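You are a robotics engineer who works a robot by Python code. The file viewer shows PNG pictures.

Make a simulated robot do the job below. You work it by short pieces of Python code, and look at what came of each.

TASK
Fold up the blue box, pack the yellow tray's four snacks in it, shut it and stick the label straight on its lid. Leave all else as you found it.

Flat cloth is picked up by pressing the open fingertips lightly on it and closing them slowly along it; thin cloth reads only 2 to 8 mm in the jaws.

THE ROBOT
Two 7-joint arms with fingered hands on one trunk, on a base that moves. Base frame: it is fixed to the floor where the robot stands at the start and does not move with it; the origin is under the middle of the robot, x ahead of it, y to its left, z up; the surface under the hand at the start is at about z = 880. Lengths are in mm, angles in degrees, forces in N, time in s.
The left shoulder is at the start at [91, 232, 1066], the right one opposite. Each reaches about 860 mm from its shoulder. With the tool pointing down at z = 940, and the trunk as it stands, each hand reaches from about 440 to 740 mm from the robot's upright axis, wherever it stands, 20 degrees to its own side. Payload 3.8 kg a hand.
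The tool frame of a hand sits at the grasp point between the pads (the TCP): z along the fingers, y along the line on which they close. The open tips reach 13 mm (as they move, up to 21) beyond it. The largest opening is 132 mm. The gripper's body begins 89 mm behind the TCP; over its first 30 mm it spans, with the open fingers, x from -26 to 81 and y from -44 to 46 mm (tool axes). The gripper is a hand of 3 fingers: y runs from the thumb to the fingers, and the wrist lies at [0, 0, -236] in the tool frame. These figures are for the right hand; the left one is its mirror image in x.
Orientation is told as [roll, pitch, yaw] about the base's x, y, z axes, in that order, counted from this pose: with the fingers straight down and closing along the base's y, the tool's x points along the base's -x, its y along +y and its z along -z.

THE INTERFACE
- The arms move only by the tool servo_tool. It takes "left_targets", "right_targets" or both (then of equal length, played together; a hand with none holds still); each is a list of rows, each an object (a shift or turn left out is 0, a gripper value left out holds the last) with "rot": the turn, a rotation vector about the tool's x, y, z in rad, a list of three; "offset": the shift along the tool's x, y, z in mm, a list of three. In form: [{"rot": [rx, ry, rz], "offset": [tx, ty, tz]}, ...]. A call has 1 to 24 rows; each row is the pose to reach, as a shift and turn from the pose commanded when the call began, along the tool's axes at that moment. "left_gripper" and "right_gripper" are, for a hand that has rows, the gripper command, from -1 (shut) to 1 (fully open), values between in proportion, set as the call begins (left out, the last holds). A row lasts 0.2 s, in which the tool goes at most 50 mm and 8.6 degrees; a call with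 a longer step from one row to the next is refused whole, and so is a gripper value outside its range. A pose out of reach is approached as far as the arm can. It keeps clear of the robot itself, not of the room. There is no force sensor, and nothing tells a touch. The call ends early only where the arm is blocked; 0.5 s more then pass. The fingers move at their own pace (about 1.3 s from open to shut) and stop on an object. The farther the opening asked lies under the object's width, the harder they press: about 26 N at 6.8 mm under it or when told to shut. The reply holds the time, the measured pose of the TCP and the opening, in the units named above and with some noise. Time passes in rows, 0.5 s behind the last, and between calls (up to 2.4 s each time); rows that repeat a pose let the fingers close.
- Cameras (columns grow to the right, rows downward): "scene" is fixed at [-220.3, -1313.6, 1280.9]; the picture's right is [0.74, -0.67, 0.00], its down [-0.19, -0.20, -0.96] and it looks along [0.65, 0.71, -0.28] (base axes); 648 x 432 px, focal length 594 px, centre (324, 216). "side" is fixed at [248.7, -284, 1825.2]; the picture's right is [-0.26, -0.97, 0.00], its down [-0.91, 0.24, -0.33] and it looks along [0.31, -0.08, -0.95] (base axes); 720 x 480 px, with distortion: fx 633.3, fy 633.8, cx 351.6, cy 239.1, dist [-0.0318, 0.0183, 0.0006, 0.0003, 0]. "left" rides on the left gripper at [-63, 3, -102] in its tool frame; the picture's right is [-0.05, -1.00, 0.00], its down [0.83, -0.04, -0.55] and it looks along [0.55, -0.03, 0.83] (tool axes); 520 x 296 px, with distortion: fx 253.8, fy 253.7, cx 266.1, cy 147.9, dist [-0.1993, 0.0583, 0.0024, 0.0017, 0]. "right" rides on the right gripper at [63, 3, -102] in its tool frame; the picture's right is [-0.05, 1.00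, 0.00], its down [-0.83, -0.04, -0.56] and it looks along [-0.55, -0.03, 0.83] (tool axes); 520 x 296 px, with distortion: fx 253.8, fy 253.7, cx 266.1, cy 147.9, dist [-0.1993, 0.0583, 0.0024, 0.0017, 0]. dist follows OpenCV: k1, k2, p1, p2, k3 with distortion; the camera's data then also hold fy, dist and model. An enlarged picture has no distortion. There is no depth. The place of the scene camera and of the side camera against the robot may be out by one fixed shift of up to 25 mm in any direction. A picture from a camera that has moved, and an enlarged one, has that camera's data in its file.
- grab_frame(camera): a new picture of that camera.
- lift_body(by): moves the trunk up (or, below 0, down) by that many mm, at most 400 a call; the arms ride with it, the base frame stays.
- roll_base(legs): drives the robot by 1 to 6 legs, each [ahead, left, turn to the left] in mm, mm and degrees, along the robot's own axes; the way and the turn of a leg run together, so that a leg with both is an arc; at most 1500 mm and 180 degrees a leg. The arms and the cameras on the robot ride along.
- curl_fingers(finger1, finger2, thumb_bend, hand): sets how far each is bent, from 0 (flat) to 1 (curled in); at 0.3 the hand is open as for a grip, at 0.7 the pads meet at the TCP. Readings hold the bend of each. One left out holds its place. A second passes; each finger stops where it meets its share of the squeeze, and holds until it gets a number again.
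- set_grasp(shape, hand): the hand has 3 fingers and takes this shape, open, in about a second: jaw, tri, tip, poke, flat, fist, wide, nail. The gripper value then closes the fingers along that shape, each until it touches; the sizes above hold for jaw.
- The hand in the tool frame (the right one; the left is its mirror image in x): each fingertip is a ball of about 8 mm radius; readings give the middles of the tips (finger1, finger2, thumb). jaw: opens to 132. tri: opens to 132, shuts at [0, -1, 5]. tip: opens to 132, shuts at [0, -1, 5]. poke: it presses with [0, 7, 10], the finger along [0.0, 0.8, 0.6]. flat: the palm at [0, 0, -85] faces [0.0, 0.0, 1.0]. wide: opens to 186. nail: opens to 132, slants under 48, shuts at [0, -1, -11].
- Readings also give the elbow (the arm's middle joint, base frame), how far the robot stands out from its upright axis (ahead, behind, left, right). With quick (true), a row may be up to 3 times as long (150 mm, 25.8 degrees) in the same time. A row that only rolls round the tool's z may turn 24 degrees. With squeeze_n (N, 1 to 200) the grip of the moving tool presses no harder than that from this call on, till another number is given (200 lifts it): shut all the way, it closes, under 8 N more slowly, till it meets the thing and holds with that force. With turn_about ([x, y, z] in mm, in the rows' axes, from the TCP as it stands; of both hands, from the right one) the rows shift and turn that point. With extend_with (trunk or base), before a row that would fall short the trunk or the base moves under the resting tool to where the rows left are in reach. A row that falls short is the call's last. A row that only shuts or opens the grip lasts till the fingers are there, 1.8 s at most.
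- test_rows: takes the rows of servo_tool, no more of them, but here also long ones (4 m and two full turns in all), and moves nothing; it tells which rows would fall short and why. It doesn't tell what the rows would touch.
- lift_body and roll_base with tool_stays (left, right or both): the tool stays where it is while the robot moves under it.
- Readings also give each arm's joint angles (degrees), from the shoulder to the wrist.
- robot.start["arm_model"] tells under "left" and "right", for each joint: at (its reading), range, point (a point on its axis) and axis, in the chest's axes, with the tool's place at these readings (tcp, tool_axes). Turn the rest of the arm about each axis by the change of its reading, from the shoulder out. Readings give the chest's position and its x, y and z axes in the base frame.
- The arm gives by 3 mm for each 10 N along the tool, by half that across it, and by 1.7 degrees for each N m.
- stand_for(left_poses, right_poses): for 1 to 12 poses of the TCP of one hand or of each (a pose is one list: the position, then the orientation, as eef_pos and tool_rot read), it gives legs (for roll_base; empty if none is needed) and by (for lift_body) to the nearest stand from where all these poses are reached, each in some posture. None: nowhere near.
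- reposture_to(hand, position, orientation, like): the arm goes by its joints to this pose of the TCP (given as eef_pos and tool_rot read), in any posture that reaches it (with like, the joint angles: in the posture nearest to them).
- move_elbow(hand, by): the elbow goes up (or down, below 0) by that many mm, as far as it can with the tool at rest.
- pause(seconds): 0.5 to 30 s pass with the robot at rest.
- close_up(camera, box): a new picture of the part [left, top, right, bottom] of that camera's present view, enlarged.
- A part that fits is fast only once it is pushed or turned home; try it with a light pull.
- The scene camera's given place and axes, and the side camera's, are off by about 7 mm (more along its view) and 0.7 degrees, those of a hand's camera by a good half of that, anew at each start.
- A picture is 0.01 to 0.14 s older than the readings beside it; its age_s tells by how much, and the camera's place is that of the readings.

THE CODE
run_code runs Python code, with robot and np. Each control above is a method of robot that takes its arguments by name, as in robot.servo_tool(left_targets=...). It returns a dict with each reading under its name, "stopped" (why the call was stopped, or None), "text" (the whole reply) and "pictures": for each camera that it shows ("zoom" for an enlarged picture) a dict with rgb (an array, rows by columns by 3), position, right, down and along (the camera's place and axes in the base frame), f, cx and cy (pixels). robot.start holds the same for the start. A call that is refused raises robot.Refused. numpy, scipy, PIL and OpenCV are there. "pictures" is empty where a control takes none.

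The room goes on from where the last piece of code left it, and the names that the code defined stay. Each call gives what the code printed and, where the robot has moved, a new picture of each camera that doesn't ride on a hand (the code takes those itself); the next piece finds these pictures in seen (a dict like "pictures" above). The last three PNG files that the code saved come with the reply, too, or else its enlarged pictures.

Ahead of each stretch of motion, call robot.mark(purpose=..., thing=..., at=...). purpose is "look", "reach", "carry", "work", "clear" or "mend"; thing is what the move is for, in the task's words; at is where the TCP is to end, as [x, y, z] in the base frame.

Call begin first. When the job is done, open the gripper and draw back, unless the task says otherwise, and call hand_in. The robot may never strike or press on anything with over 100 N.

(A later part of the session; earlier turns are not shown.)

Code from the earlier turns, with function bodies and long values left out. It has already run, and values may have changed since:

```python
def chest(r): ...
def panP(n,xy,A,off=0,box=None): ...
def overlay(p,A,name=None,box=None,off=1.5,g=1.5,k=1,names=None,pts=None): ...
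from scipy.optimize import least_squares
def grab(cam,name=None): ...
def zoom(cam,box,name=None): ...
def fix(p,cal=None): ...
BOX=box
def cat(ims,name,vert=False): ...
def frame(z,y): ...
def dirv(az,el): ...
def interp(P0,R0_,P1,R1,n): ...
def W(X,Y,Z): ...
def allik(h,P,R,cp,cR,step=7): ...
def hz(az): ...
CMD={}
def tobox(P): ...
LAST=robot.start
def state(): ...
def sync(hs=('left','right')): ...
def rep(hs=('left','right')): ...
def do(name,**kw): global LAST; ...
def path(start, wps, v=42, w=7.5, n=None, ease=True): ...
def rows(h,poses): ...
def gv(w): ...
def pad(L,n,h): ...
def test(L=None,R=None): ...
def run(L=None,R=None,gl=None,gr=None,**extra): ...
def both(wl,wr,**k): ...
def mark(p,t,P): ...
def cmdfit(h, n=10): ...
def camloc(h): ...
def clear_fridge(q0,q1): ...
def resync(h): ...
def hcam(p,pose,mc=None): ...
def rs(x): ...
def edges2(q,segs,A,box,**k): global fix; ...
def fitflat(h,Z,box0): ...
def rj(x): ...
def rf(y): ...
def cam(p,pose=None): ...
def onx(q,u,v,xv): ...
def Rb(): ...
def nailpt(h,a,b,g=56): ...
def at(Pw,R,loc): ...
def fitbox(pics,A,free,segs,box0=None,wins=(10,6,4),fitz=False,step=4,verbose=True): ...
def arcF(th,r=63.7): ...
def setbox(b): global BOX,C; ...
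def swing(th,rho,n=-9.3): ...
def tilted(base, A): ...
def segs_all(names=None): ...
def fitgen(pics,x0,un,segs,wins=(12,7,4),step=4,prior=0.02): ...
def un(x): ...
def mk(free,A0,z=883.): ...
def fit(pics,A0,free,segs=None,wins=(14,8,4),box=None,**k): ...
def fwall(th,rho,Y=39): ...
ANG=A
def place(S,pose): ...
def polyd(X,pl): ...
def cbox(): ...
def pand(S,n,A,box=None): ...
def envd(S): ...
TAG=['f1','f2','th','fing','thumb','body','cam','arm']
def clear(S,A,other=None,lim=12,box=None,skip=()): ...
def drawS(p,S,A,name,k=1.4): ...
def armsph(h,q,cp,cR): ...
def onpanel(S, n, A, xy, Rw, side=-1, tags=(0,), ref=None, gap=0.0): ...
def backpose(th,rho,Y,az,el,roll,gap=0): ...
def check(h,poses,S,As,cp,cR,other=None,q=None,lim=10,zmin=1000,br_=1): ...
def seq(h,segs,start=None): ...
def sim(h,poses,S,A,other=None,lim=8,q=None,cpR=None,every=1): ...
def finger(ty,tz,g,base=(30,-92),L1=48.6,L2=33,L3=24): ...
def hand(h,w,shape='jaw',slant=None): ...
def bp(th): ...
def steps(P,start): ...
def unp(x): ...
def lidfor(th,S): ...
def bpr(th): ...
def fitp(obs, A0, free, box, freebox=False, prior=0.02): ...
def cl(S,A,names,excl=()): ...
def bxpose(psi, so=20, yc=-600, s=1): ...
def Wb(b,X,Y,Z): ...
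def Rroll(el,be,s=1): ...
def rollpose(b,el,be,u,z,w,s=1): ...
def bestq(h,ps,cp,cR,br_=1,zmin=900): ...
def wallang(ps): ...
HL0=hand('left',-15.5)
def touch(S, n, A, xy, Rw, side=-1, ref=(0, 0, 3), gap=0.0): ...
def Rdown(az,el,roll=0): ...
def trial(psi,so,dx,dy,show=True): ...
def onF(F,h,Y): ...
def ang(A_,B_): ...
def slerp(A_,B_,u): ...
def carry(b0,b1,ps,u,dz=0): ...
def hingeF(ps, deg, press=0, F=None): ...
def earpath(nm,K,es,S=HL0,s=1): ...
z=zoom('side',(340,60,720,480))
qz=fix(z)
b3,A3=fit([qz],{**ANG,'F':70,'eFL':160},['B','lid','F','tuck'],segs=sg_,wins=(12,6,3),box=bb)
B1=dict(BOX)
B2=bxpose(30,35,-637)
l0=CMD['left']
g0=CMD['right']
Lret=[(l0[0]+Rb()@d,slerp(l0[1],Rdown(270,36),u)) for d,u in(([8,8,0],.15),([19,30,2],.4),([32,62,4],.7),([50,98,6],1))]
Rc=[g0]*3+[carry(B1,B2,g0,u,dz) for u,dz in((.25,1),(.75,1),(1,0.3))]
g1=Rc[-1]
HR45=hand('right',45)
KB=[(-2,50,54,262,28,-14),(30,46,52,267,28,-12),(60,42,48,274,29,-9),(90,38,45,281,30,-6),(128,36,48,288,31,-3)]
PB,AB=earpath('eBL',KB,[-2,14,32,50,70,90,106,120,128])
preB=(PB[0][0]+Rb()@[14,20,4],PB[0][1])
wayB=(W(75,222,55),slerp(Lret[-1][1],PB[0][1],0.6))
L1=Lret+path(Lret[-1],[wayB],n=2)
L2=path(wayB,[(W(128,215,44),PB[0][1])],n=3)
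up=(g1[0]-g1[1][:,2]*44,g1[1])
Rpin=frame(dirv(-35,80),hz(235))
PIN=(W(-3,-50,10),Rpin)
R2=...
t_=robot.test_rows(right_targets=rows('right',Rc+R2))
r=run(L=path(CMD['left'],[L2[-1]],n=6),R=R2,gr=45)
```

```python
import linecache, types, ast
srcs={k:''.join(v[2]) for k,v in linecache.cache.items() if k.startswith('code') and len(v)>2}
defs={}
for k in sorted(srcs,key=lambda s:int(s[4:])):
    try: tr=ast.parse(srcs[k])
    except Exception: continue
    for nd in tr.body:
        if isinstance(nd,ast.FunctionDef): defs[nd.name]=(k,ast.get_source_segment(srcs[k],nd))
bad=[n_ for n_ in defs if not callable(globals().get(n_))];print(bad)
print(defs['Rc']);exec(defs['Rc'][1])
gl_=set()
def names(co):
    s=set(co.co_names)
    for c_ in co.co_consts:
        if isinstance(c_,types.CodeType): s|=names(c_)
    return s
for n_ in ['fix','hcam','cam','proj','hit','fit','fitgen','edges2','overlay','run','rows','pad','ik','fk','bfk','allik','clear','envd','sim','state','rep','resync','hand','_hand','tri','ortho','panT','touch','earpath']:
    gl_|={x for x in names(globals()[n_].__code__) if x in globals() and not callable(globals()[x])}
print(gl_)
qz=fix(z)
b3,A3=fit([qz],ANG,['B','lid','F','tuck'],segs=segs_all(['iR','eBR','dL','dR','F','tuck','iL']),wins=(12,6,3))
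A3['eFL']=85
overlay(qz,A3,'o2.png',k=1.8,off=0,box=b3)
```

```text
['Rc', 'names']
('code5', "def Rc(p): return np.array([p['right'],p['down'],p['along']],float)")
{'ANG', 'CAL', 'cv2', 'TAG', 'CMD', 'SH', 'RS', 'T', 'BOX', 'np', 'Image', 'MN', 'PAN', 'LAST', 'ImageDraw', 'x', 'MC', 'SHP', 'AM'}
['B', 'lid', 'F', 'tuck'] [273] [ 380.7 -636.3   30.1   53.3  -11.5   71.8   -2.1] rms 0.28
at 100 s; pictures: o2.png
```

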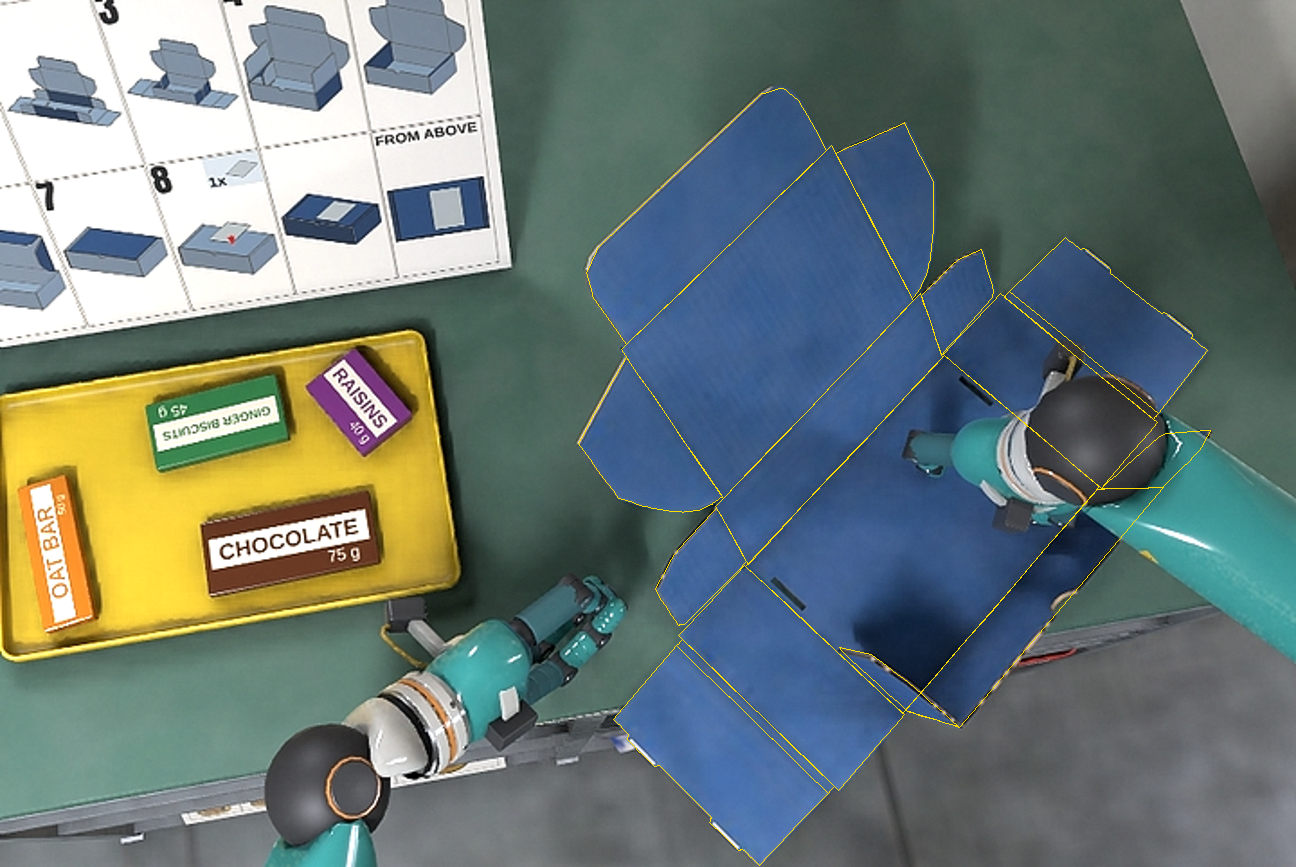

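```python
setbox(b3);ANG.update(B=53.5,F=71.8,lid=-11.5,eFL=85)
KB=[(-2,50,54,262,28,-14),(30,46,52,267,28,-12),(60,42,48,274,29,-9),(90,38,45,281,30,-6),(134,36,48,288,31,-3)]
PB,AB=earpath('eBL',KB,[-2,14,32,50,70,90,108,124,134])
preB=(PB[0][0]+Rb()@[14,20,4],PB[0][1])
e1=PB[-1]
retB=[(e1[0]+Rb()@d,slerp(e1[1],Rdown(270,20),u)) for d,u in(([-1,1,0],0),([-8,14,2],.1),([-22,45,4],.3),([-38,85,4],.55),([-52,112,2],.7))]
L=[preB]+PB+retB
print(steps(L,CMD['left']))
cp,cR=chest(LAST)
sim('left',L,HL0,[ANG]+AB+[{**ANG,'eBL':e_} for e_ in(134,118,84,68,68)],other=place(HR45,PIN),lim=4,every=5)
t_=robot.test_rows(left_targets=rows('left',L));print(t_['text'].split('\n')[0])
assert 'every row is in reach' in t_['text']
mark('work','back left ear of the blue box',PB[-1][0])
r=run(L=L)
S=rep(('left',))
z=zoom('side',(340,60,720,480));qz=fix(z)
b3,A3=fit([qz],{**ANG,'eBL':68},['B','lid','F'],segs=segs_all(['iR','eBR','dL','dR','F','tuck']),wins=(12,6,3))
overlay(qz,A3,'o2.png',k=1.8,off=0,box=b3)
b=grab('left');qb=cam(b);overlay(qb,A3,'o1.png',k=2,off=0,box=b3)
```

```text
[(28, np.float64(0.1)), (25, np.float64(0.0)), (16, np.float64(2.0)), (18, np.float64(2.8)), (18, np.float64(3.7)), (19, np.float64(4.3)), (18, np.float64(4.0)), (17, np.float64(2.9)), (12, np.float64(2.2)), (8, np.float64(1.1)), (1, np.float64(0.0)), (15, np.float64(2.2)), (34, np.float64(4.5)), (43, np.float64(5.6)), (30, np.float64(3.4))]
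l 0 [136. 189.  34.] [ 96  68 -65  67 -35  52 -56]  
l 1 [122. 169.  30.] [ 96  67 -65  69 -37  48 -53]  eBL:f2 0.1, eBL:fing 0.0
l 2 [108. 172.  38.] [ 96  71 -65  77 -39  43 -49]  eBL:f2 0.0, eBL:fing 1.4
l 3 [ 92. 170.  47.] [ 97  74 -67  86 -44  36 -42]  eBL:f2 -0.0, eBL:fing 2.8
l 4 [ 78. 161.  54.] [101  76 -72  93 -52  29 -30]  eBL:f2 -0.0, eBL:fing 3.9
l 5 [ 67. 146.  59.] [108  76 -81  98 -66  22 -12]  eBL:f2 0.0
l 6 [ 60. 130.  60.] [115  75 -89 101 -87  18  12]  eBL:f2 -0.0
l 7 [ 57. 114.  61.] [ 115   72  -86  102 -103   22   29]  eBL:f2 -0.0
l 8 [ 57. 102.  60.] [ 111   69  -81  101 -111   27   35]  eBL:f1 0.0
l 9 [58. 94. 59.] [ 109   67  -77  101 -114   30   37]  eBL:f1 0.0
l 10 [57. 95. 59.] [ 107   67  -74  101 -115   31   36]  eBL:f1 1.3
l 12 [ 36. 139.  63.] [ 100   76  -70  109 -108   25   25]  eBL:f2 2.3
l 14 [  6. 206.  61.] [ 91  89 -67 118 -76  14 -12]  
every row is in reach
NOTE ["left joints allow a turn about the tool's z of: [250.0, -150.0]"]
t 105.4 stopped None base [-295.0, -589.9, -0.1] chest [-253.3, -585.0, 1056.1]
left tcp [ 283.6 -454.5  939.4] rpy [-67.    1.   36.2] lag [ 1.1  0.9 -0.8] rotlag [-0.1 -0.3  0.3] w 0.2 jaw [0.73, 0.73, 0.72]
   q [ 137.   87. -124.  117. -120.   -7.   38.] elbow [-34.3, -96.8, 1171.1] tips [[-11.8, 0.7, 3.6], [11.8, -0.8, 4.0], [0.0, -1.5, 1.3]] 
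   tips in box [[19.3, 204.2, 58.1], [-4.1, 200.7, 59.8], [7.5, 204.2, 61.3]]
['B', 'lid', 'F'] [228] [ 380.7 -636.2   30.1   52.6  -11.6   71.7] rms 0.30
at 108 s; pictures: scene, side, o2.png, o1.png
```

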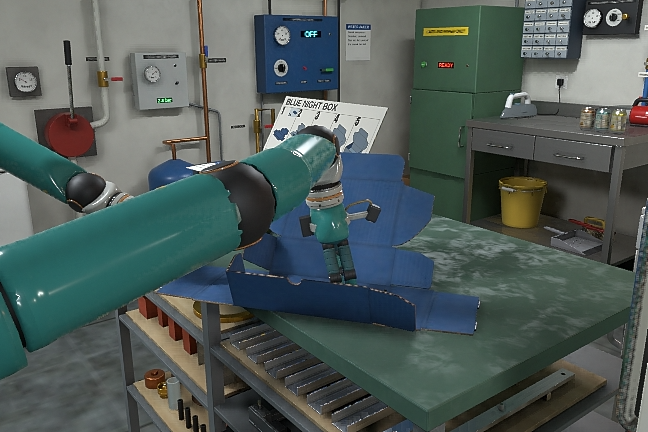

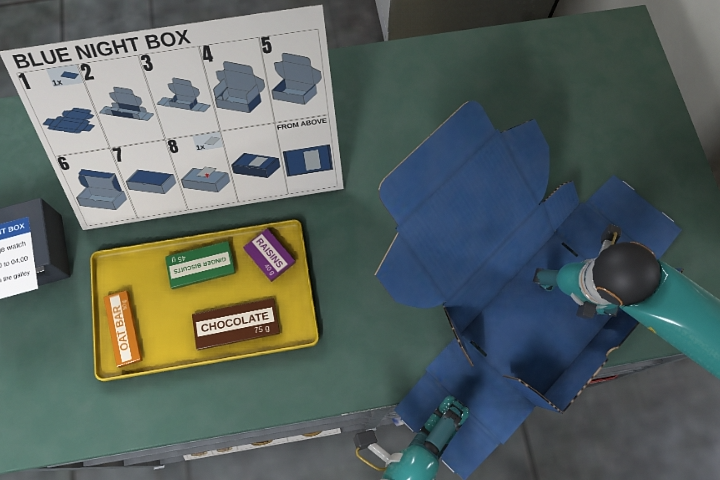

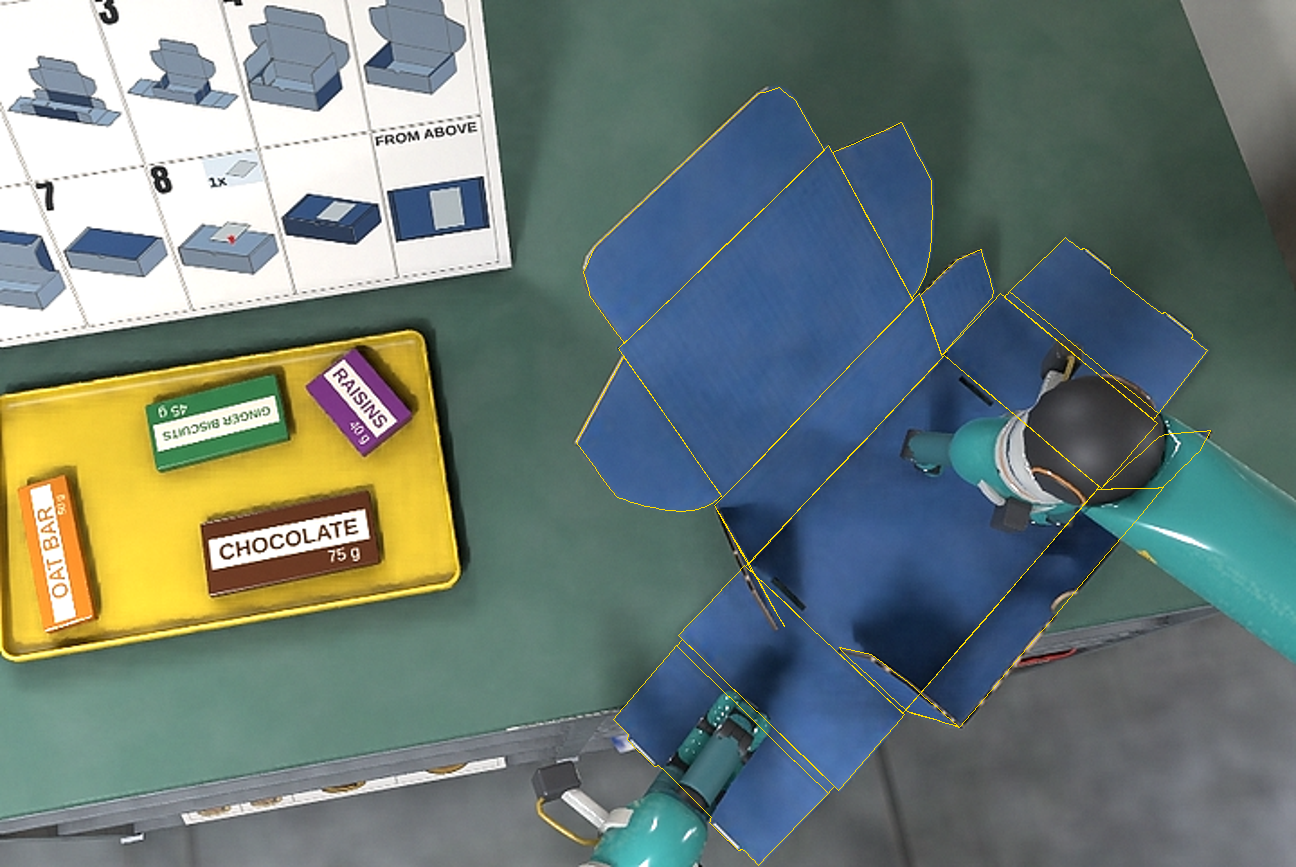

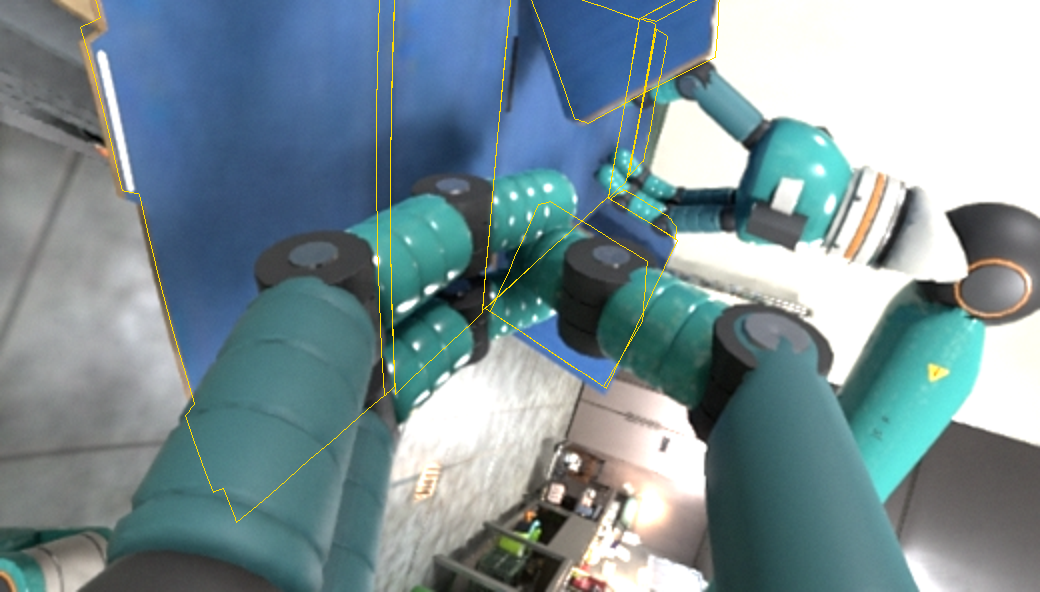

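```python
from scipy.optimize import minimize
setbox(b3);ANG.update(B=52.6,F=71.7,eBL=65)
def chain(x):
    a_=np.radians(np.cumsum(x));p=[np.array([0,1.5])]
    for l_,t in zip((71.5,6.5,69.),a_): p.append(p[-1]+l_*np.array([np.cos(t),np.sin(t)]))
    return np.array(p)
def gaps(x,Cc):
    p=chain(x);o=[]
    for i in range(3):
        d=p[i+1]-p[i];L_=np.linalg.norm(d);d=d/L_;r=Cc[:,:2]-p[i];t=np.clip(r@d,0,L_);o.append(np.linalg.norm(r-t[:,None]*d,axis=1)-Cc[:,2]-1.5)
    return np.array(o)
def flapsim(poses,ws,h='left',s=1,x=None,mx=None,sub=8,start=None,show=True):
    x=np.zeros(3) if x is None else np.array(x,float);mx=x.copy() if mx is None else np.array(mx,float);out=[];prev=start or poses[0];pw=ws[0]
    for ps,w in zip(poses,ws):
        for j,pp in enumerate(interp(*prev,*ps,sub)):
            S_=place(hand(h,pw+(w-pw)*(j+1)/sub),pp);B_=tobox(S_[:,:3]);m=np.abs(B_[:,0])<75;Cc=np.c_[s*B_[m,1]-115.5,B_[m,2],S_[m,3]]
            def E(y):
                pl=np.maximum(mx,y);e_=0.5*((y-0.53*mx)**2-0.53*(pl-mx)**2).sum()
                return e_+400*(np.minimum(gaps(y,Cc),0)**2).sum()+400*max(y[0]-91,0)**2
            x=minimize(E,x,method='SLSQP',bounds=[(v-6,v+6) for v in x]).x;mx=np.maximum(mx,x)
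        g=gaps(x,Cc);tc=sorted({'osi'[i]+':'+TAG[int(S_[m][k,4])] for i,k in zip(*np.where(g<0.3))})
        out.append(x.copy());prev=ps;pw=w
        if show: print(x.round(),round(x.sum()),tc,'gap %.1f'%g.min())
    return out,mx
def thp(u,z,el,w,X,s=1,be=0): return at(W(X,s*(115.5+u),z),Rb()@Rroll(el,be,s),(0,-(w/2+8.8),4.5))
def fip(u,z,el,w,X,s=1,be=0): return at(W(X,s*(115.5+u),z),Rb()@Rroll(el,be,s),(0,w/2+8,5))
w0=62
l0=CMD['left']
LT=path(l0,[(W(-18,272,78),slerp(l0[1],Rb()@Rroll(0,0),.3)),(W(-34,300,35),slerp(l0[1],Rb()@Rroll(0,0),.6)),thp(178,-12,0,w0,-36),thp(160,-28,0,w0,-36),thp(126,-27,0,w0,-36)],v=44)
LU=path(LT[-1],[thp(121,0,0,w0,-36),thp(114,44,0,w0,-36),thp(90,84,0,w0,-32),thp(58,106,0,w0,-24),thp(30,114,2,w0,-16),fip(11,40,10,w0,-8)],v=24)
LR=[fip(9.8,z_,el,w0,X_) for el,z_,X_ in((17,39,-6),(25,38,-4),(33,37,-3),(40,36,-3),(46,35,-3))]
print(len(LT),len(LU));xs,mx=flapsim(LT+LU+LR,[w0]*len(LT+LU+LR),sub=6)
As=[{**ANG,'oL':x[0],'sL':x[1],'iL':x[2]} for x in xs]
HL62=hand('left',w0)
for i,(ps,A_) in enumerate(zip(LT+LU+LR,As)):
    c_=clear(place(HL62,ps),A_,place(HR45,PIN),lim=12,skip=('oL','sL','iL') if i>=len(LT) else ())
    if c_: print(i,c_)
test(L=LT+LU)
```

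```text
8 10
[0. 0. 0.] 0 [] gap 14.7
[0. 0. 0.] 0 [] gap 24.6
[0. 0. 0.] 0 [] gap 18.6
[0. 0. 0.] 0 [] gap 31.1
[0. 0. 0.] 0 [] gap 28.3
[0. 0. 0.] 0 [] gap 21.5
[0. 0. 0.] 0 [] gap 16.1
[0. 0. 0.] 0 [] gap 7.9
[1. 1. 0.] 2 ['i:thumb'] gap -0.0
[8. 4. 3.] 15 ['i:thumb'] gap -0.0
[5. 3. 2.] 10 [] gap 6.0
[5. 3. 2.] 10 [] gap 28.9
[5. 3. 2.] 10 [] gap 6.6
[14.  3.  2.] 20 ['i:f1', 'i:f2', 's:f1', 's:f2'] gap -0.0
[30.  3.  2.] 35 ['o:f1', 'o:f2'] gap -0.0
[50. -2. -1.] 47 ['i:thumb', 'o:f1', 'o:f2'] gap -0.0
[ 75. -19. -18.] 37 ['i:thumb', 'o:f1', 'o:f2'] gap -0.1
[ 90. -22. -22.] 47 ['i:thumb', 'o:f1', 'o:f2'] gap -0.0
[ 91. -22. -23.] 46 ['i:thumb', 'o:f1', 'o:f2'] gap -0.1
[ 89. -21. -20.] 49 ['i:thumb', 'o:f1', 'o:f2'] gap -0.1
[ 89. -18. -17.] 53 ['i:thumb', 'o:f1', 'o:f2'] gap -0.1
[ 90. -15. -17.] 58 ['i:body', 'i:thumb'] gap -0.1
[ 92.  14. -45.] 61 ['i:body', 'i:thumb'] gap -1.1
7 iL:thumb 7.3
16 eFL:f2 6.1
17 eFL:f2 -2.2, eFL:fing 3.9
18 eFL:f2 -2.7, eFL:fing 2.7
19 eFL:f2 -2.8, eFL:fing 2.5, eBL:fing 11.9
20 eFL:f2 -2.9, eFL:fing 2.3, eBL:fing 10.5
21 eFL:f2 -2.9, eFL:fing 2.1, eBL:fing 10.0
22 eFL:f2 -2.8, eFL:fing 1.9, eBL:fing 9.6
18 rows: every row is in reach
left fingertips at the last pose, as now bent (base frame): [[323.0, -530.0, 957.0], [302.0, -542.0, 957.0], [311.0, -533.0, 959.0]]
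at 110 s; pictures: scene, side
```

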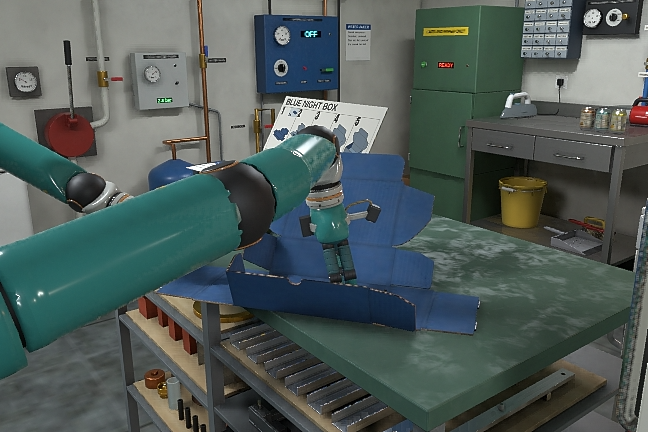

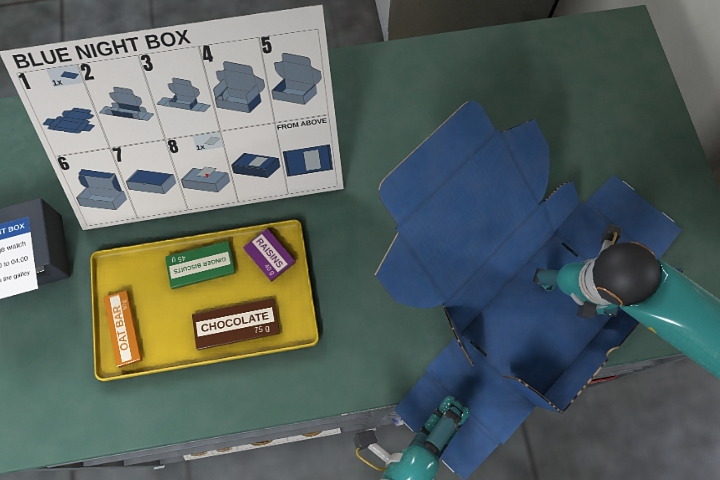

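```python
def flapsim(poses,ws,h='left',s=1,x=None,mx=None,sub=8,start=None,show=True):
    x=np.zeros(3) if x is None else np.array(x,float);mx=x.copy() if mx is None else np.array(mx,float);out=[];prev=start or poses[0];pw=ws[0]
    for ps,w in zip(poses,ws):
        sub=max(2,int(np.linalg.norm(ps[0]-prev[0])/1.5+abs(w-pw)/2+ang(ps[1],prev[1])))
        for j,pp in enumerate(interp(*prev,*ps,sub)):
            S_=place(hand(h,pw+(w-pw)*(j+1)/sub),pp);B_=tobox(S_[:,:3]);m=(np.abs(B_[:,0])<75)&(S_[:,3]>3);Cc=np.c_[s*B_[m,1]-115.5,B_[m,2],S_[m,3]];x0=x.copy()
            def Rs(y): return np.r_[y-0.53*mx,np.minimum(gaps(y,Cc),0).ravel()*25,25*max(y[0]-91,0),(y-x0)*0.7]
            for it in range(2): x=least_squares(Rs,x,method='lm').x;x0=x.copy()
            mx=np.maximum(mx,x)
        g=gaps(x,Cc);tc=sorted({'osi'[i]+':'+TAG[int(S_[m][k,4])] for i,k in zip(*np.where(g<0.3))})
        out.append(x.copy());prev=ps;pw=w
        if show: print(x.round(),round(x.sum()),tc,'gap %.1f'%g.min())
    return out,mx
xs,mx=flapsim(LU+LR,[w0]*len(LU+LR),start=LT[-1])
```

```text
[1. 1. 0.] 2 ['i:thumb'] gap -0.0
[8. 4. 3.] 15 ['i:thumb'] gap -0.0
[15.  6.  6.] 27 ['i:th', 'i:thumb'] gap -0.0
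[24. 10.  8.] 42 ['i:th'] gap -0.0
[32. 14. 12.] 58 ['i:th'] gap -0.0
[40. 18. 16.] 74 ['i:th'] gap -0.0
[47. 23. 20.] 90 ['i:th'] gap -0.0
[54. 30. 26.] 109 ['i:th'] gap -0.0
[74. 22. 19.] 115 ['i:th', 'o:f1', 'o:f2'] gap -0.0
[87. 17. 15.] 119 ['o:f1', 'o:f2'] gap -0.0
[89. 18. 16.] 124 ['i:th', 'o:f1', 'o:f2'] gap -0.0
[89. 27. 24.] 140 ['i:th', 'o:f1', 'o:f2'] gap -0.0
[89. 35. 31.] 155 ['i:th', 'o:f1', 'o:f2'] gap -0.0
[89. 41. 36.] 167 ['i:th', 'o:f1', 'o:f2'] gap -0.0
[89. 46. 41.] 176 ['i:th', 'o:f1', 'o:f2'] gap -0.0
at 110 s; pictures: none, as the robot has not moved
```

```python
mark('reach','left side wall of the blue box',LT[-1][0])
r=run(L=LT+LU[:5],gl=w0)
S=rep(('left',))
A={**ANG,'oL':32,'sL':14,'iL':12}
z=zoom('side',(380,240,680,480));qz=fix(z);overlay(qz,A,'o2.png',k=1.3,off=0)
b=grab('left');qb=cam(b,S['left']);overlay(qb,A,'o1.png',k=2,off=0,names=['floor','oL','sL','iL','eFL','eBL'])
```

```text
NOTE ["left joints allow a turn about the tool's z of: [180.0, -170.0]"]
t 113.1 stopped None base [-295.0, -589.9, -0.1] chest [-252.4, -585.4, 1054.6]
left tcp [ 245.3 -467.2  912.8] rpy [-90.1   0.   30.3] lag [ 1.3 -0.9 -1.1] rotlag [-0.1 -0.1  0.2] w 61.9 jaw [0.51, 0.51, 0.51]
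   q [ 110.   85. -114.  118. -103.  -38.    3.] elbow [-24.9, -88.5, 1101.2] tips [[-12.1, 38.5, 5.0], [12.6, 39.4, 5.2], [0.0, -40.0, 4.3]] 
   tips in box [[-20.2, 209.1, -4.7], [-44.8, 208.8, -5.6], [-32.3, 209.9, 73.8]]
at 113 s; pictures: scene, side, o2.png, o1.png
```

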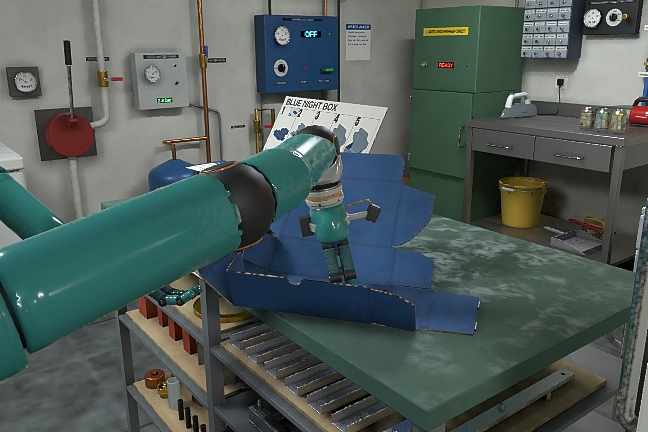

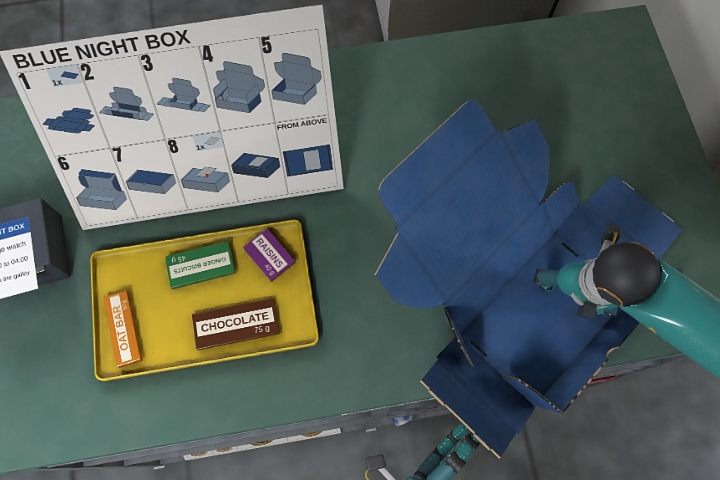

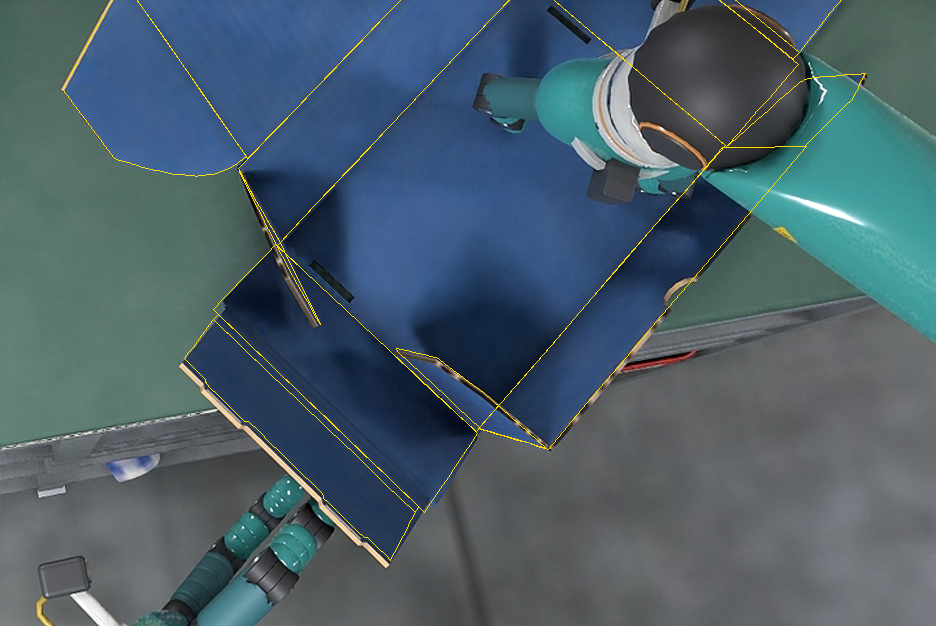

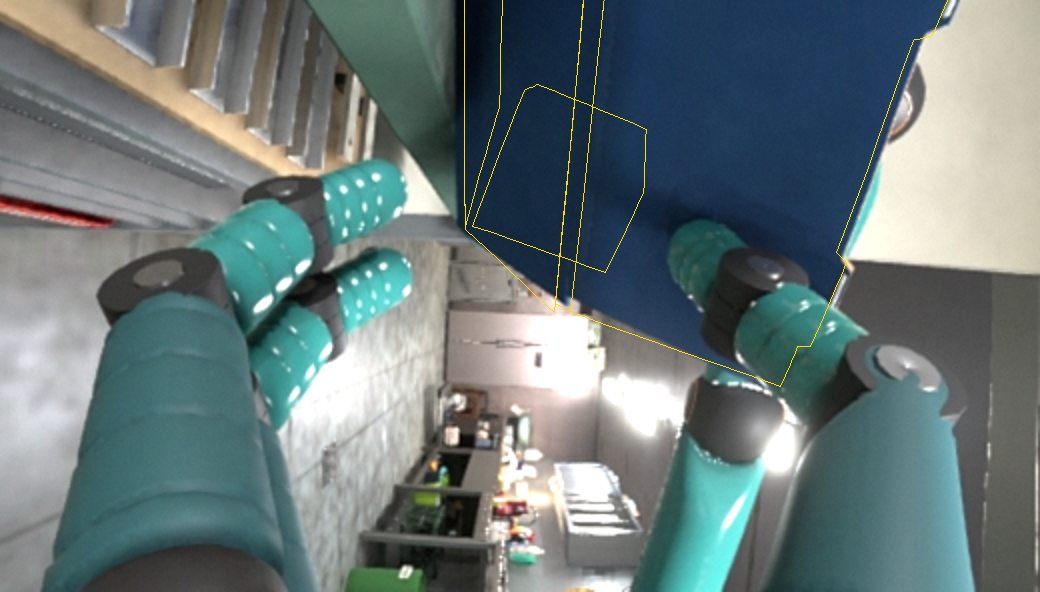

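```python
L=LU[5:]+LR[:4]
t_=robot.test_rows(left_targets=rows('left',L));print(t_['text'].split('\n')[0]);assert 'every row is in reach' in t_['text']
mark('work','left side wall of the blue box',L[-1][0])
r=run(L=L)
S=rep(('left',))
A={**ANG,'oL':89,'sL':41,'iL':36,'eFL':92,'eBL':95}
z=zoom('side',(380,200,680,440));qz=fix(z);overlay(qz,A,'o2.png',k=1.5,off=0)
b=grab('left');qb=cam(b,S['left']);a=grab('right');qa=cam(a,S['right'])
cat([overlay(qb,A,None,k=1.6,off=0,names=['floor','oL','sL','iL','eFL','eBL','B']),overlay(qa,A,None,k=1.6,off=0,names=['floor','oL','sL','iL','eFL','eBL','B'])],'o1.png',vert=True)
z2=zoom('scene',(200,190,380,330));overlay(fix(z2),A,'o3.png',k=1.3,off=0)
```

```text
every row is in reach
NOTE ["left joints allow a turn about the tool's z of: [270.0, -80.0]"]
t 115.5 stopped None base [-295.0, -589.9, -0.1] chest [-253.3, -585.2, 1053.3]
left tcp [ 325.5 -547.   951.7] rpy [-50.6  -0.3  30.3] lag [-0.4  0.7  3.6] rotlag [-0.4 -0.6  0.2] w 63.0 jaw [0.51, 0.51, 0.5]
   q [ 160.   53. -147.   99. -143.  -17.   85.] elbow [29.8, -258.7, 1267.5] tips [[-12.1, 38.5, 5.0], [12.6, 39.4, 5.2], [0.2, -41.4, 4.3]] 
   tips in box [[9.3, 125.5, 39.8], [-15.4, 125.8, 38.9], [-3.2, 75.3, 102.0]]
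at 116 s; pictures: scene, side, o2.png, o1.png, o3.png
```

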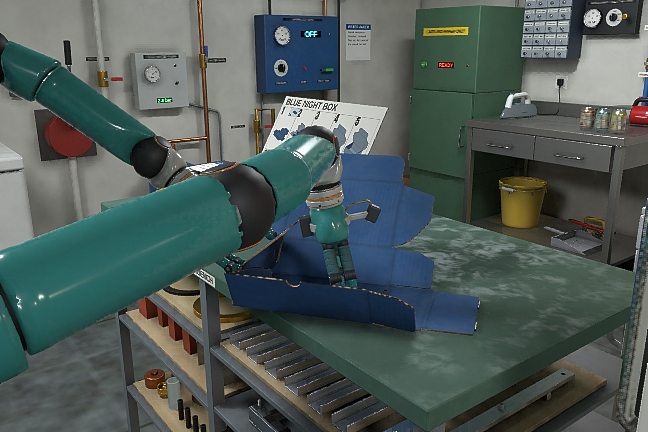

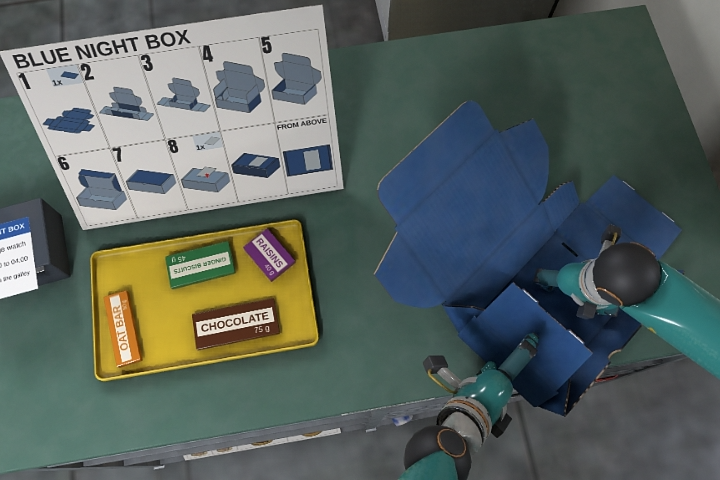

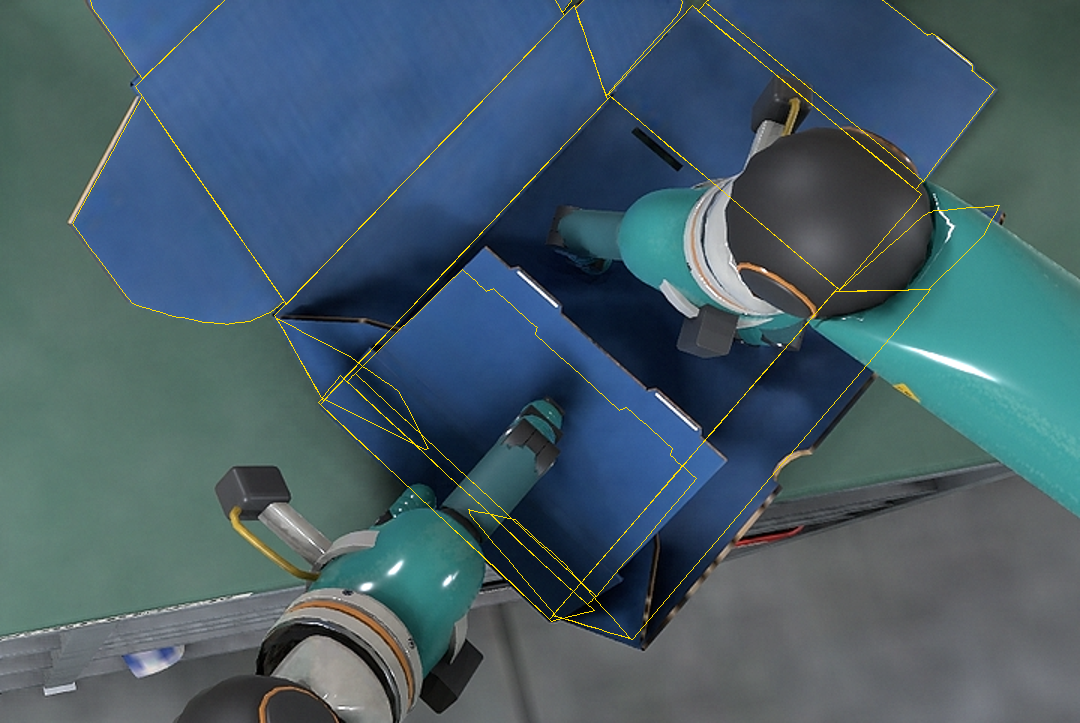

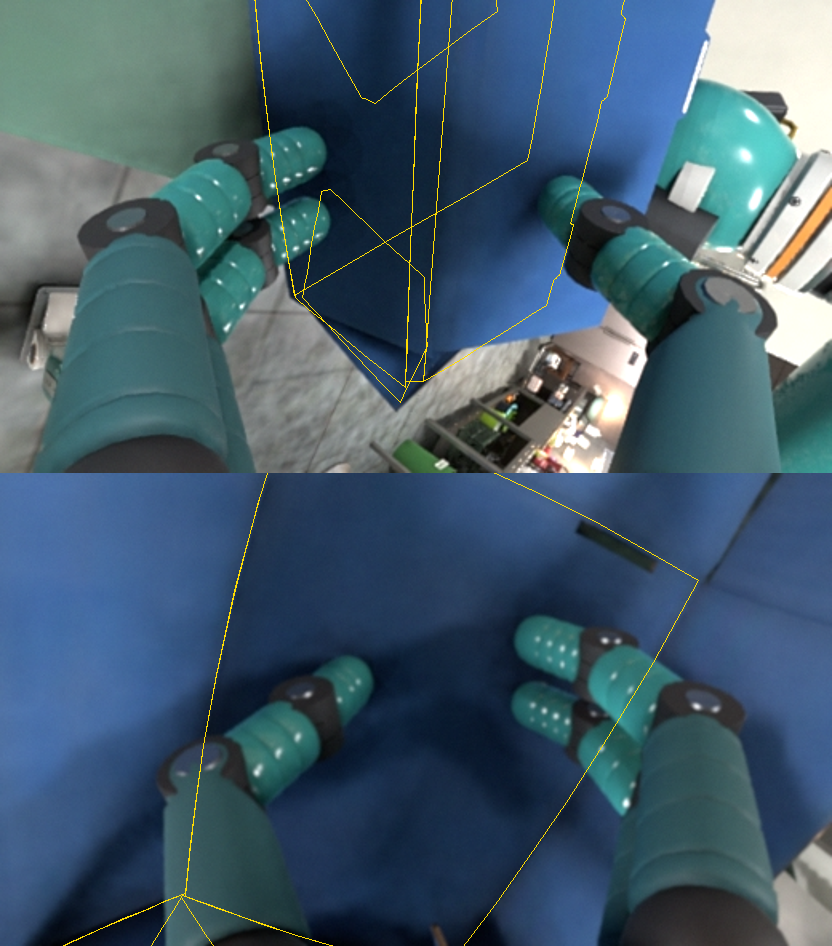

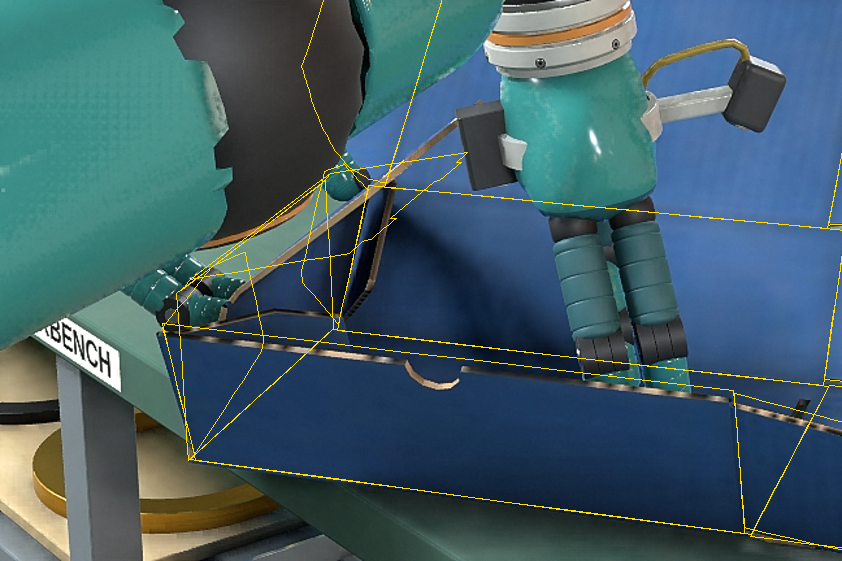

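```python
q2=fix(z2)
obs=[(qz,1.5,'iL',(68.2,262.3),(487,248)),(qz,1.5,'iL',(-68.2,262.3),(724,460)),(qz,1.5,'oL',(-75.3,187),(620,581)),
(qz,1.5,'eBL',(139.5,157),(361,319)),(qz,1.5,'eBL',(143,113),(280,317)),(qz,1.5,'eFL',(-139.5,157),(657,542)),(qz,1.5,'eFL',(-143,113),(645,645)),
(q2,1.3,'eBL',(127,182.5),(391,184)),(q2,1.3,'eBL',(79,181),(372,286)),(q2,1.3,'eFL',(-139.5,157),(275,312)),(q2,1.3,'oL',(-75.3,187),(226,298)),(q2,1.3,'F',(-144.5,113),(160,335))]
b4,A4=fitp(obs,{**A,'oL':108,'sL':20,'iL':20,'eFL':135,'eBL':135},['oL','sL','iL','eFL','eBL','F','B'],BOX)
overlay(qz,A4,'o2.png',k=1.5,off=0);overlay(q2,A4,'o3.png',k=1.3,off=0,names=['floor','oL','sL','iL','eFL','eBL','B','F'])
for nm,pts in(('eBL',[(127,182.5),(139.5,157),(79,181)]),('eFL',[(-127,182.5),(-139.5,157),(-79,181)]),('iL',[(0,193.5),(0,262.3)])): print(nm,tobox(panP(nm,pts,A4,0,cbox())).round(1).tolist())
S=rep(('right',))
```

```text
res [[-2.1, -1.3], [0.4, -0.4], [0.0, -1.0], [1.8, 1.5], [-3.4, 0.2], [-1.2, 4.2], [-5.1, 0.7], [2.0, -0.8], [-1.5, 0.7], [-2.5, 0.5], [-2.5, 4.9], [-2.1, -2.4]]
{'B': 51.7, 'F': 67.9, 'lid': -11.5, 'eFL': 149.6, 'eFR': -7.0, 'eBL': 120.4, 'eBR': -1.9, 'tuck': -2.0, 'oL': 104.9, 'sL': 12.6, 'iL': 26.3} [ 380.7 -636.2  883. ] 30.1
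eBL [[59.8, 77.8, 80.2], [84.8, 90.7, 76.4], [31.1, 78.6, 41.8]]
eFL [[-61.3, 53.1, 63.8], [-78.0, 75.1, 70.6], [-44.0, 54.4, 19.1]]
iL [[0.0, 94.1, 76.4], [0.0, 38.6, 117.0]]
t 115.5 stopped None base [-295.0, -589.9, -0.1] chest [-253.3, -585.2, 1053.3]
right tcp [ 402.3 -680.3  899.2] rpy [  0.5  10.3 145.3] lag [-1.5  1.5 10.2] rotlag [-0.6  0.   0.2] w 45.8 jaw [0.56, 0.56, 0.56]
   q [127.  31. -88.  41. -84.  88. -19.] elbow [117.4, -807.6, 1117.5] tips [[12.0, 31.1, 4.8], [-12.1, 31.3, 4.7], [-0.4, -30.5, 3.9]] 
   tips in box [[-26.2, -73.6, 17.9], [-36.5, -52.2, 13.7], [24.3, -36.3, 16.0]]
at 116 s; pictures: o2.png, o3.png
```

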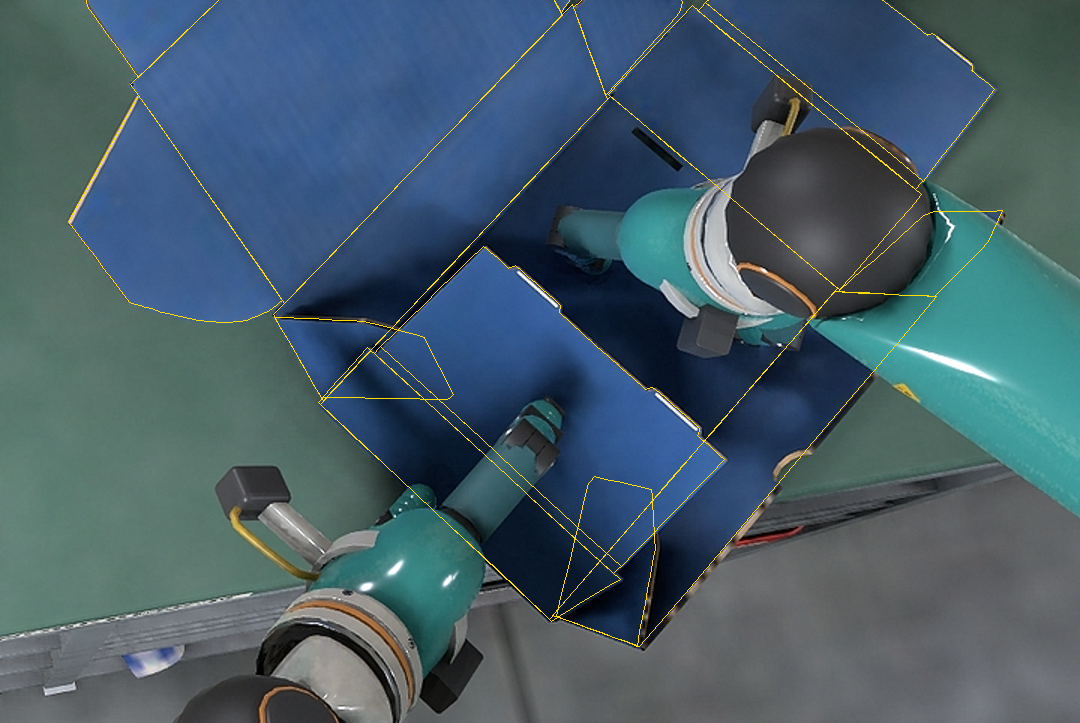

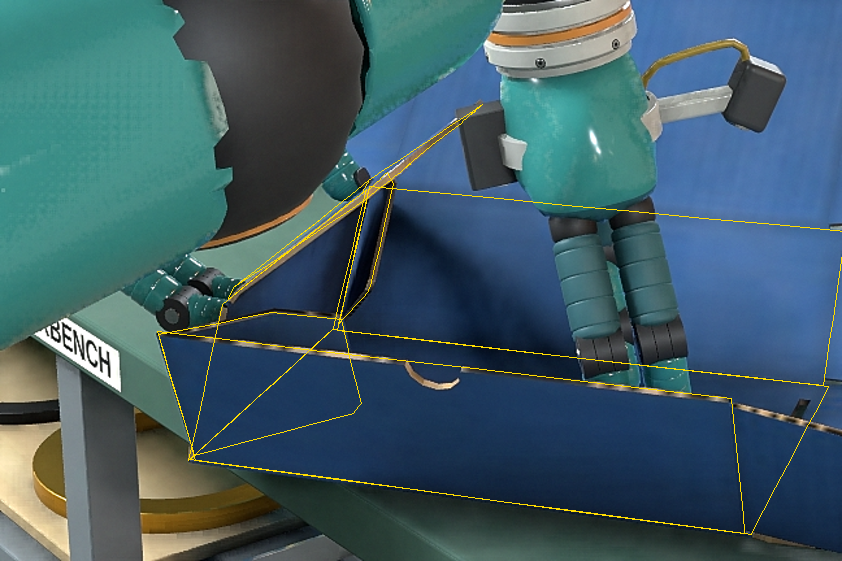

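```python
cp,cR=chest(LAST)
for el in (40,30,55,75,92):
    ps=fip(9.8,36,el,w0,-3);Q,E_=allik('left',*ps,cp,cR,step=12);o=np.lexsort((Q[:,2],Q[:,5]>0))
    print('el',el)
    for i in o:
        if E_[i,2]>980 and Q[i,2]<0: print('  ',Q[i].round().astype(int),E_[i].round().astype(int))
for el in (55,75,92):
    P_=path(CMD['left'],[fip(9.8,36,el,w0,-3)]);test(L=P_)
```

```text
el 40
   [ 159   54 -145   99 -150  -17   91] [  28 -253 1266]
   [ 145   65 -121   99  142  -18  149] [  37 -197 1210]
   [ 137   67 -109  100  124  -23  163] [  40 -180 1182]
   [129  69 -97 100 114 -28 170] [  44 -168 1154]
   [ 159   54 -145   99   30   17  -89] [  28 -253 1266]
   [ 152   60 -133   99   -8   15  -56] [  33 -220 1238]
   [ 145   65 -121   99  -38   18  -31] [  37 -197 1210]
   [ 137   67 -109  100  -56   23  -17] [  40 -180 1182]
   [129  69 -97 100 -66  28 -10] [  44 -168 1154]
   [120  69 -85 100 -74  34  -6] [  47 -160 1125]
   [112  68 -73 100 -80  40  -4] [  50 -157 1095]
   [104  65 -61  99 -86  47  -3] [  53 -157 1063]
   [ 96  61 -49  99 -92  54  -3] [  56 -163 1028]
   [ 89  55 -37  99 -98  63  -3] [  59 -177  989]
el 30
   [ 156   59 -145  103 -112  -18   49] [  28 -226 1250]
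   [ 149   65 -133  104 -137  -11   68] [  28 -194 1222]
   [ 133   72 -109  104  137  -11  147] [  30 -157 1166]
   [124  73 -97 104 118 -16 162] [  31 -145 1140]
   [116  73 -85 104 107 -21 169] [  31 -138 1112]
   [ 156   59 -145  103   68   18 -131] [  28 -226 1250]
   [ 149   65 -133  104   43   11 -112] [  28 -194 1222]
   [ 141   69 -121  104   -4    8  -69] [  29 -172 1194]
   [ 133   72 -109  104  -43   11  -33] [  30 -157 1166]
   [124  73 -97 104 -62  16 -18] [  31 -145 1140]
   [116  73 -85 104 -73  21 -11] [  31 -138 1112]
   [107  72 -73 104 -79  27  -7] [  32 -134 1084]
   [ 98  70 -61 104 -85  33  -5] [  33 -133 1053]
   [ 90  66 -49 104 -90  40  -5] [  34 -137 1018]
el 55
   [ 155   51 -133   89  154  -31  148] [  44 -270 1253]
   [ 148   56 -121   89  136  -35  160] [  52 -245 1227]
   [ 141   59 -109   90  124  -41  167] [  60 -227 1199]
   [ 161   45 -145   89   -3   28  -50] [  35 -303 1276]
   [ 155   51 -133   89  -26   31  -32] [  44 -270 1253]
   [ 148   56 -121   89  -44   35  -20] [  52 -245 1227]
   [ 141   59 -109   90  -56   41  -13] [  60 -227 1199]
   [133  60 -97  90 -65  47  -8] [  66 -214 1170]
   [125  60 -85  90 -73  53  -5] [  72 -206 1140]
   [117  59 -73  90 -80  59  -3] [  78 -203 1109]
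   [110  56 -61  89 -87  66  -2] [  82 -206 1075]
   [103  52 -49  89 -94  74  -2] [  87 -214 1040]
   [  97   46  -37   89 -102   83   -3] [  90 -231 1003]
el 75
   [ 153   37 -133   70  151  -55  154] [  65 -348 1243]
   [ 148   41 -121   70  138  -59  161] [  75 -325 1222]
   [ 142   44 -109   70  127  -64  166] [  85 -308 1199]
   [135  45 -97  70 117 -70 170] [  93 -295 1173]
   [ 103   26  -25   69   58 -111  168] [ 112 -342  999]
   [ 157   32 -145   70  -14   52  -35] [  53 -377 1258]
   [ 153   37 -133   70  -29   55  -26] [  65 -348 1243]
   [ 148   41 -121   70  -42   59  -19] [  75 -325 1222]
   [ 142   44 -109   70  -53   64  -14] [  85 -308 1199]
   [135  45 -97  70 -63  70 -10] [  93 -295 1173]
   [129  45 -85  70 -73  76  -7] [ 100 -288 1145]
   [123  44 -73  70 -81  83  -6] [ 106 -287 1115]
   [117  41 -61  70 -90  89  -5] [ 111 -291 1085]
   [ 111   38  -49   70 -100   96   -6] [ 113 -301 1055]
   [ 106   32  -37   70 -110  104   -8] [ 114 -318 1026]
   [ 103   26  -25   69 -122  111  -12] [ 112 -342  999]
el 92
   [ 149   19 -145   45  162  -77  149] [  75 -438 1200]
   [ 146   23 -133   45  149  -80  153] [  83 -421 1193]
   [ 143   25 -121   45  137  -83  157] [  90 -406 1181]
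   [ 139   27 -109   45  126  -86  161] [  98 -394 1166]
   [134  28 -97  45 115 -90 163] [ 104 -386 1149]
   [130  28 -85  45 104 -95 165] [ 109 -381 1131]
   [ 126   28  -73   45   93 -100  166] [ 112 -380 1111]
   [ 122   26  -61   45   82 -105  166] [ 114 -383 1091]
   [ 118   23  -49   45   70 -110  164] [ 115 -391 1072]
   [ 115   20  -37   45   58 -114  162] [ 113 -401 1055]
   [ 149   19 -145   45  -18   77  -31] [  75 -438 1200]
   [ 146   23 -133   45  -31   80  -27] [  83 -421 1193]
   [ 143   25 -121   45  -43   83  -23] [  90 -406 1181]
   [ 139   27 -109   45  -54   86  -19] [  98 -394 1166]
   [134  28 -97  45 -65  90 -17] [ 104 -386 1149]
   [130  28 -85  45 -76  95 -15] [ 109 -381 1131]
   [126  28 -73  45 -87 100 -14] [ 112 -380 1111]
   [122  26 -61  45 -98 105 -14] [ 114 -383 1091]
   [ 118   23  -49   45 -110  110  -16] [ 115 -391 1072]
   [ 115   20  -37   45 -122  114  -18] [ 113 -401 1055]
2 rows: left hand would fall short: row 2 (row 2: joint 3, 5 at its end (1 is at the shoulder); short by 3.0 mm and 9.0 degrees; another posture of the arm reaches the last pose; with extend_with the robot looks for a place from which the rows are in reach)
left fingertips at the last pose, as now bent (base frame): [[325.0, -523.0, 915.0], [304.0, -535.0, 915.0], [347.0, -585.0, 961.0]]
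6 rows: left hand would fall short: row 2, 3, 4, 5, 6 (row 2: joint 3, 5 at its end (1 is at the shoulder); short by 1.0 mm and 4.0 degrees; another posture of the arm reaches the last pose; with extend_with the robot looks for a place from which the rows are in reach)
left fingertips at the last pose, as now bent (base frame): [[325.0, -523.0, 915.0], [304.0, -535.0, 915.0], [353.0, -596.0, 936.0]]
8 rows: left hand would fall short: row 2, 3, 4, 5, 6, 7, 8 (row 2: joint 3, 5 at its end (1 is at the shoulder); short by 2.0 mm and 5.0 degrees; another posture of the arm reaches the last pose; with extend_with the robot looks for a place from which the rows are in reach)
left fingertips at the last pose, as now bent (base frame): [[325.0, -523.0, 915.0], [304.0, -535.0, 915.0], [355.0, -598.0, 913.0]]
at 116 s; pictures: scene, side
```

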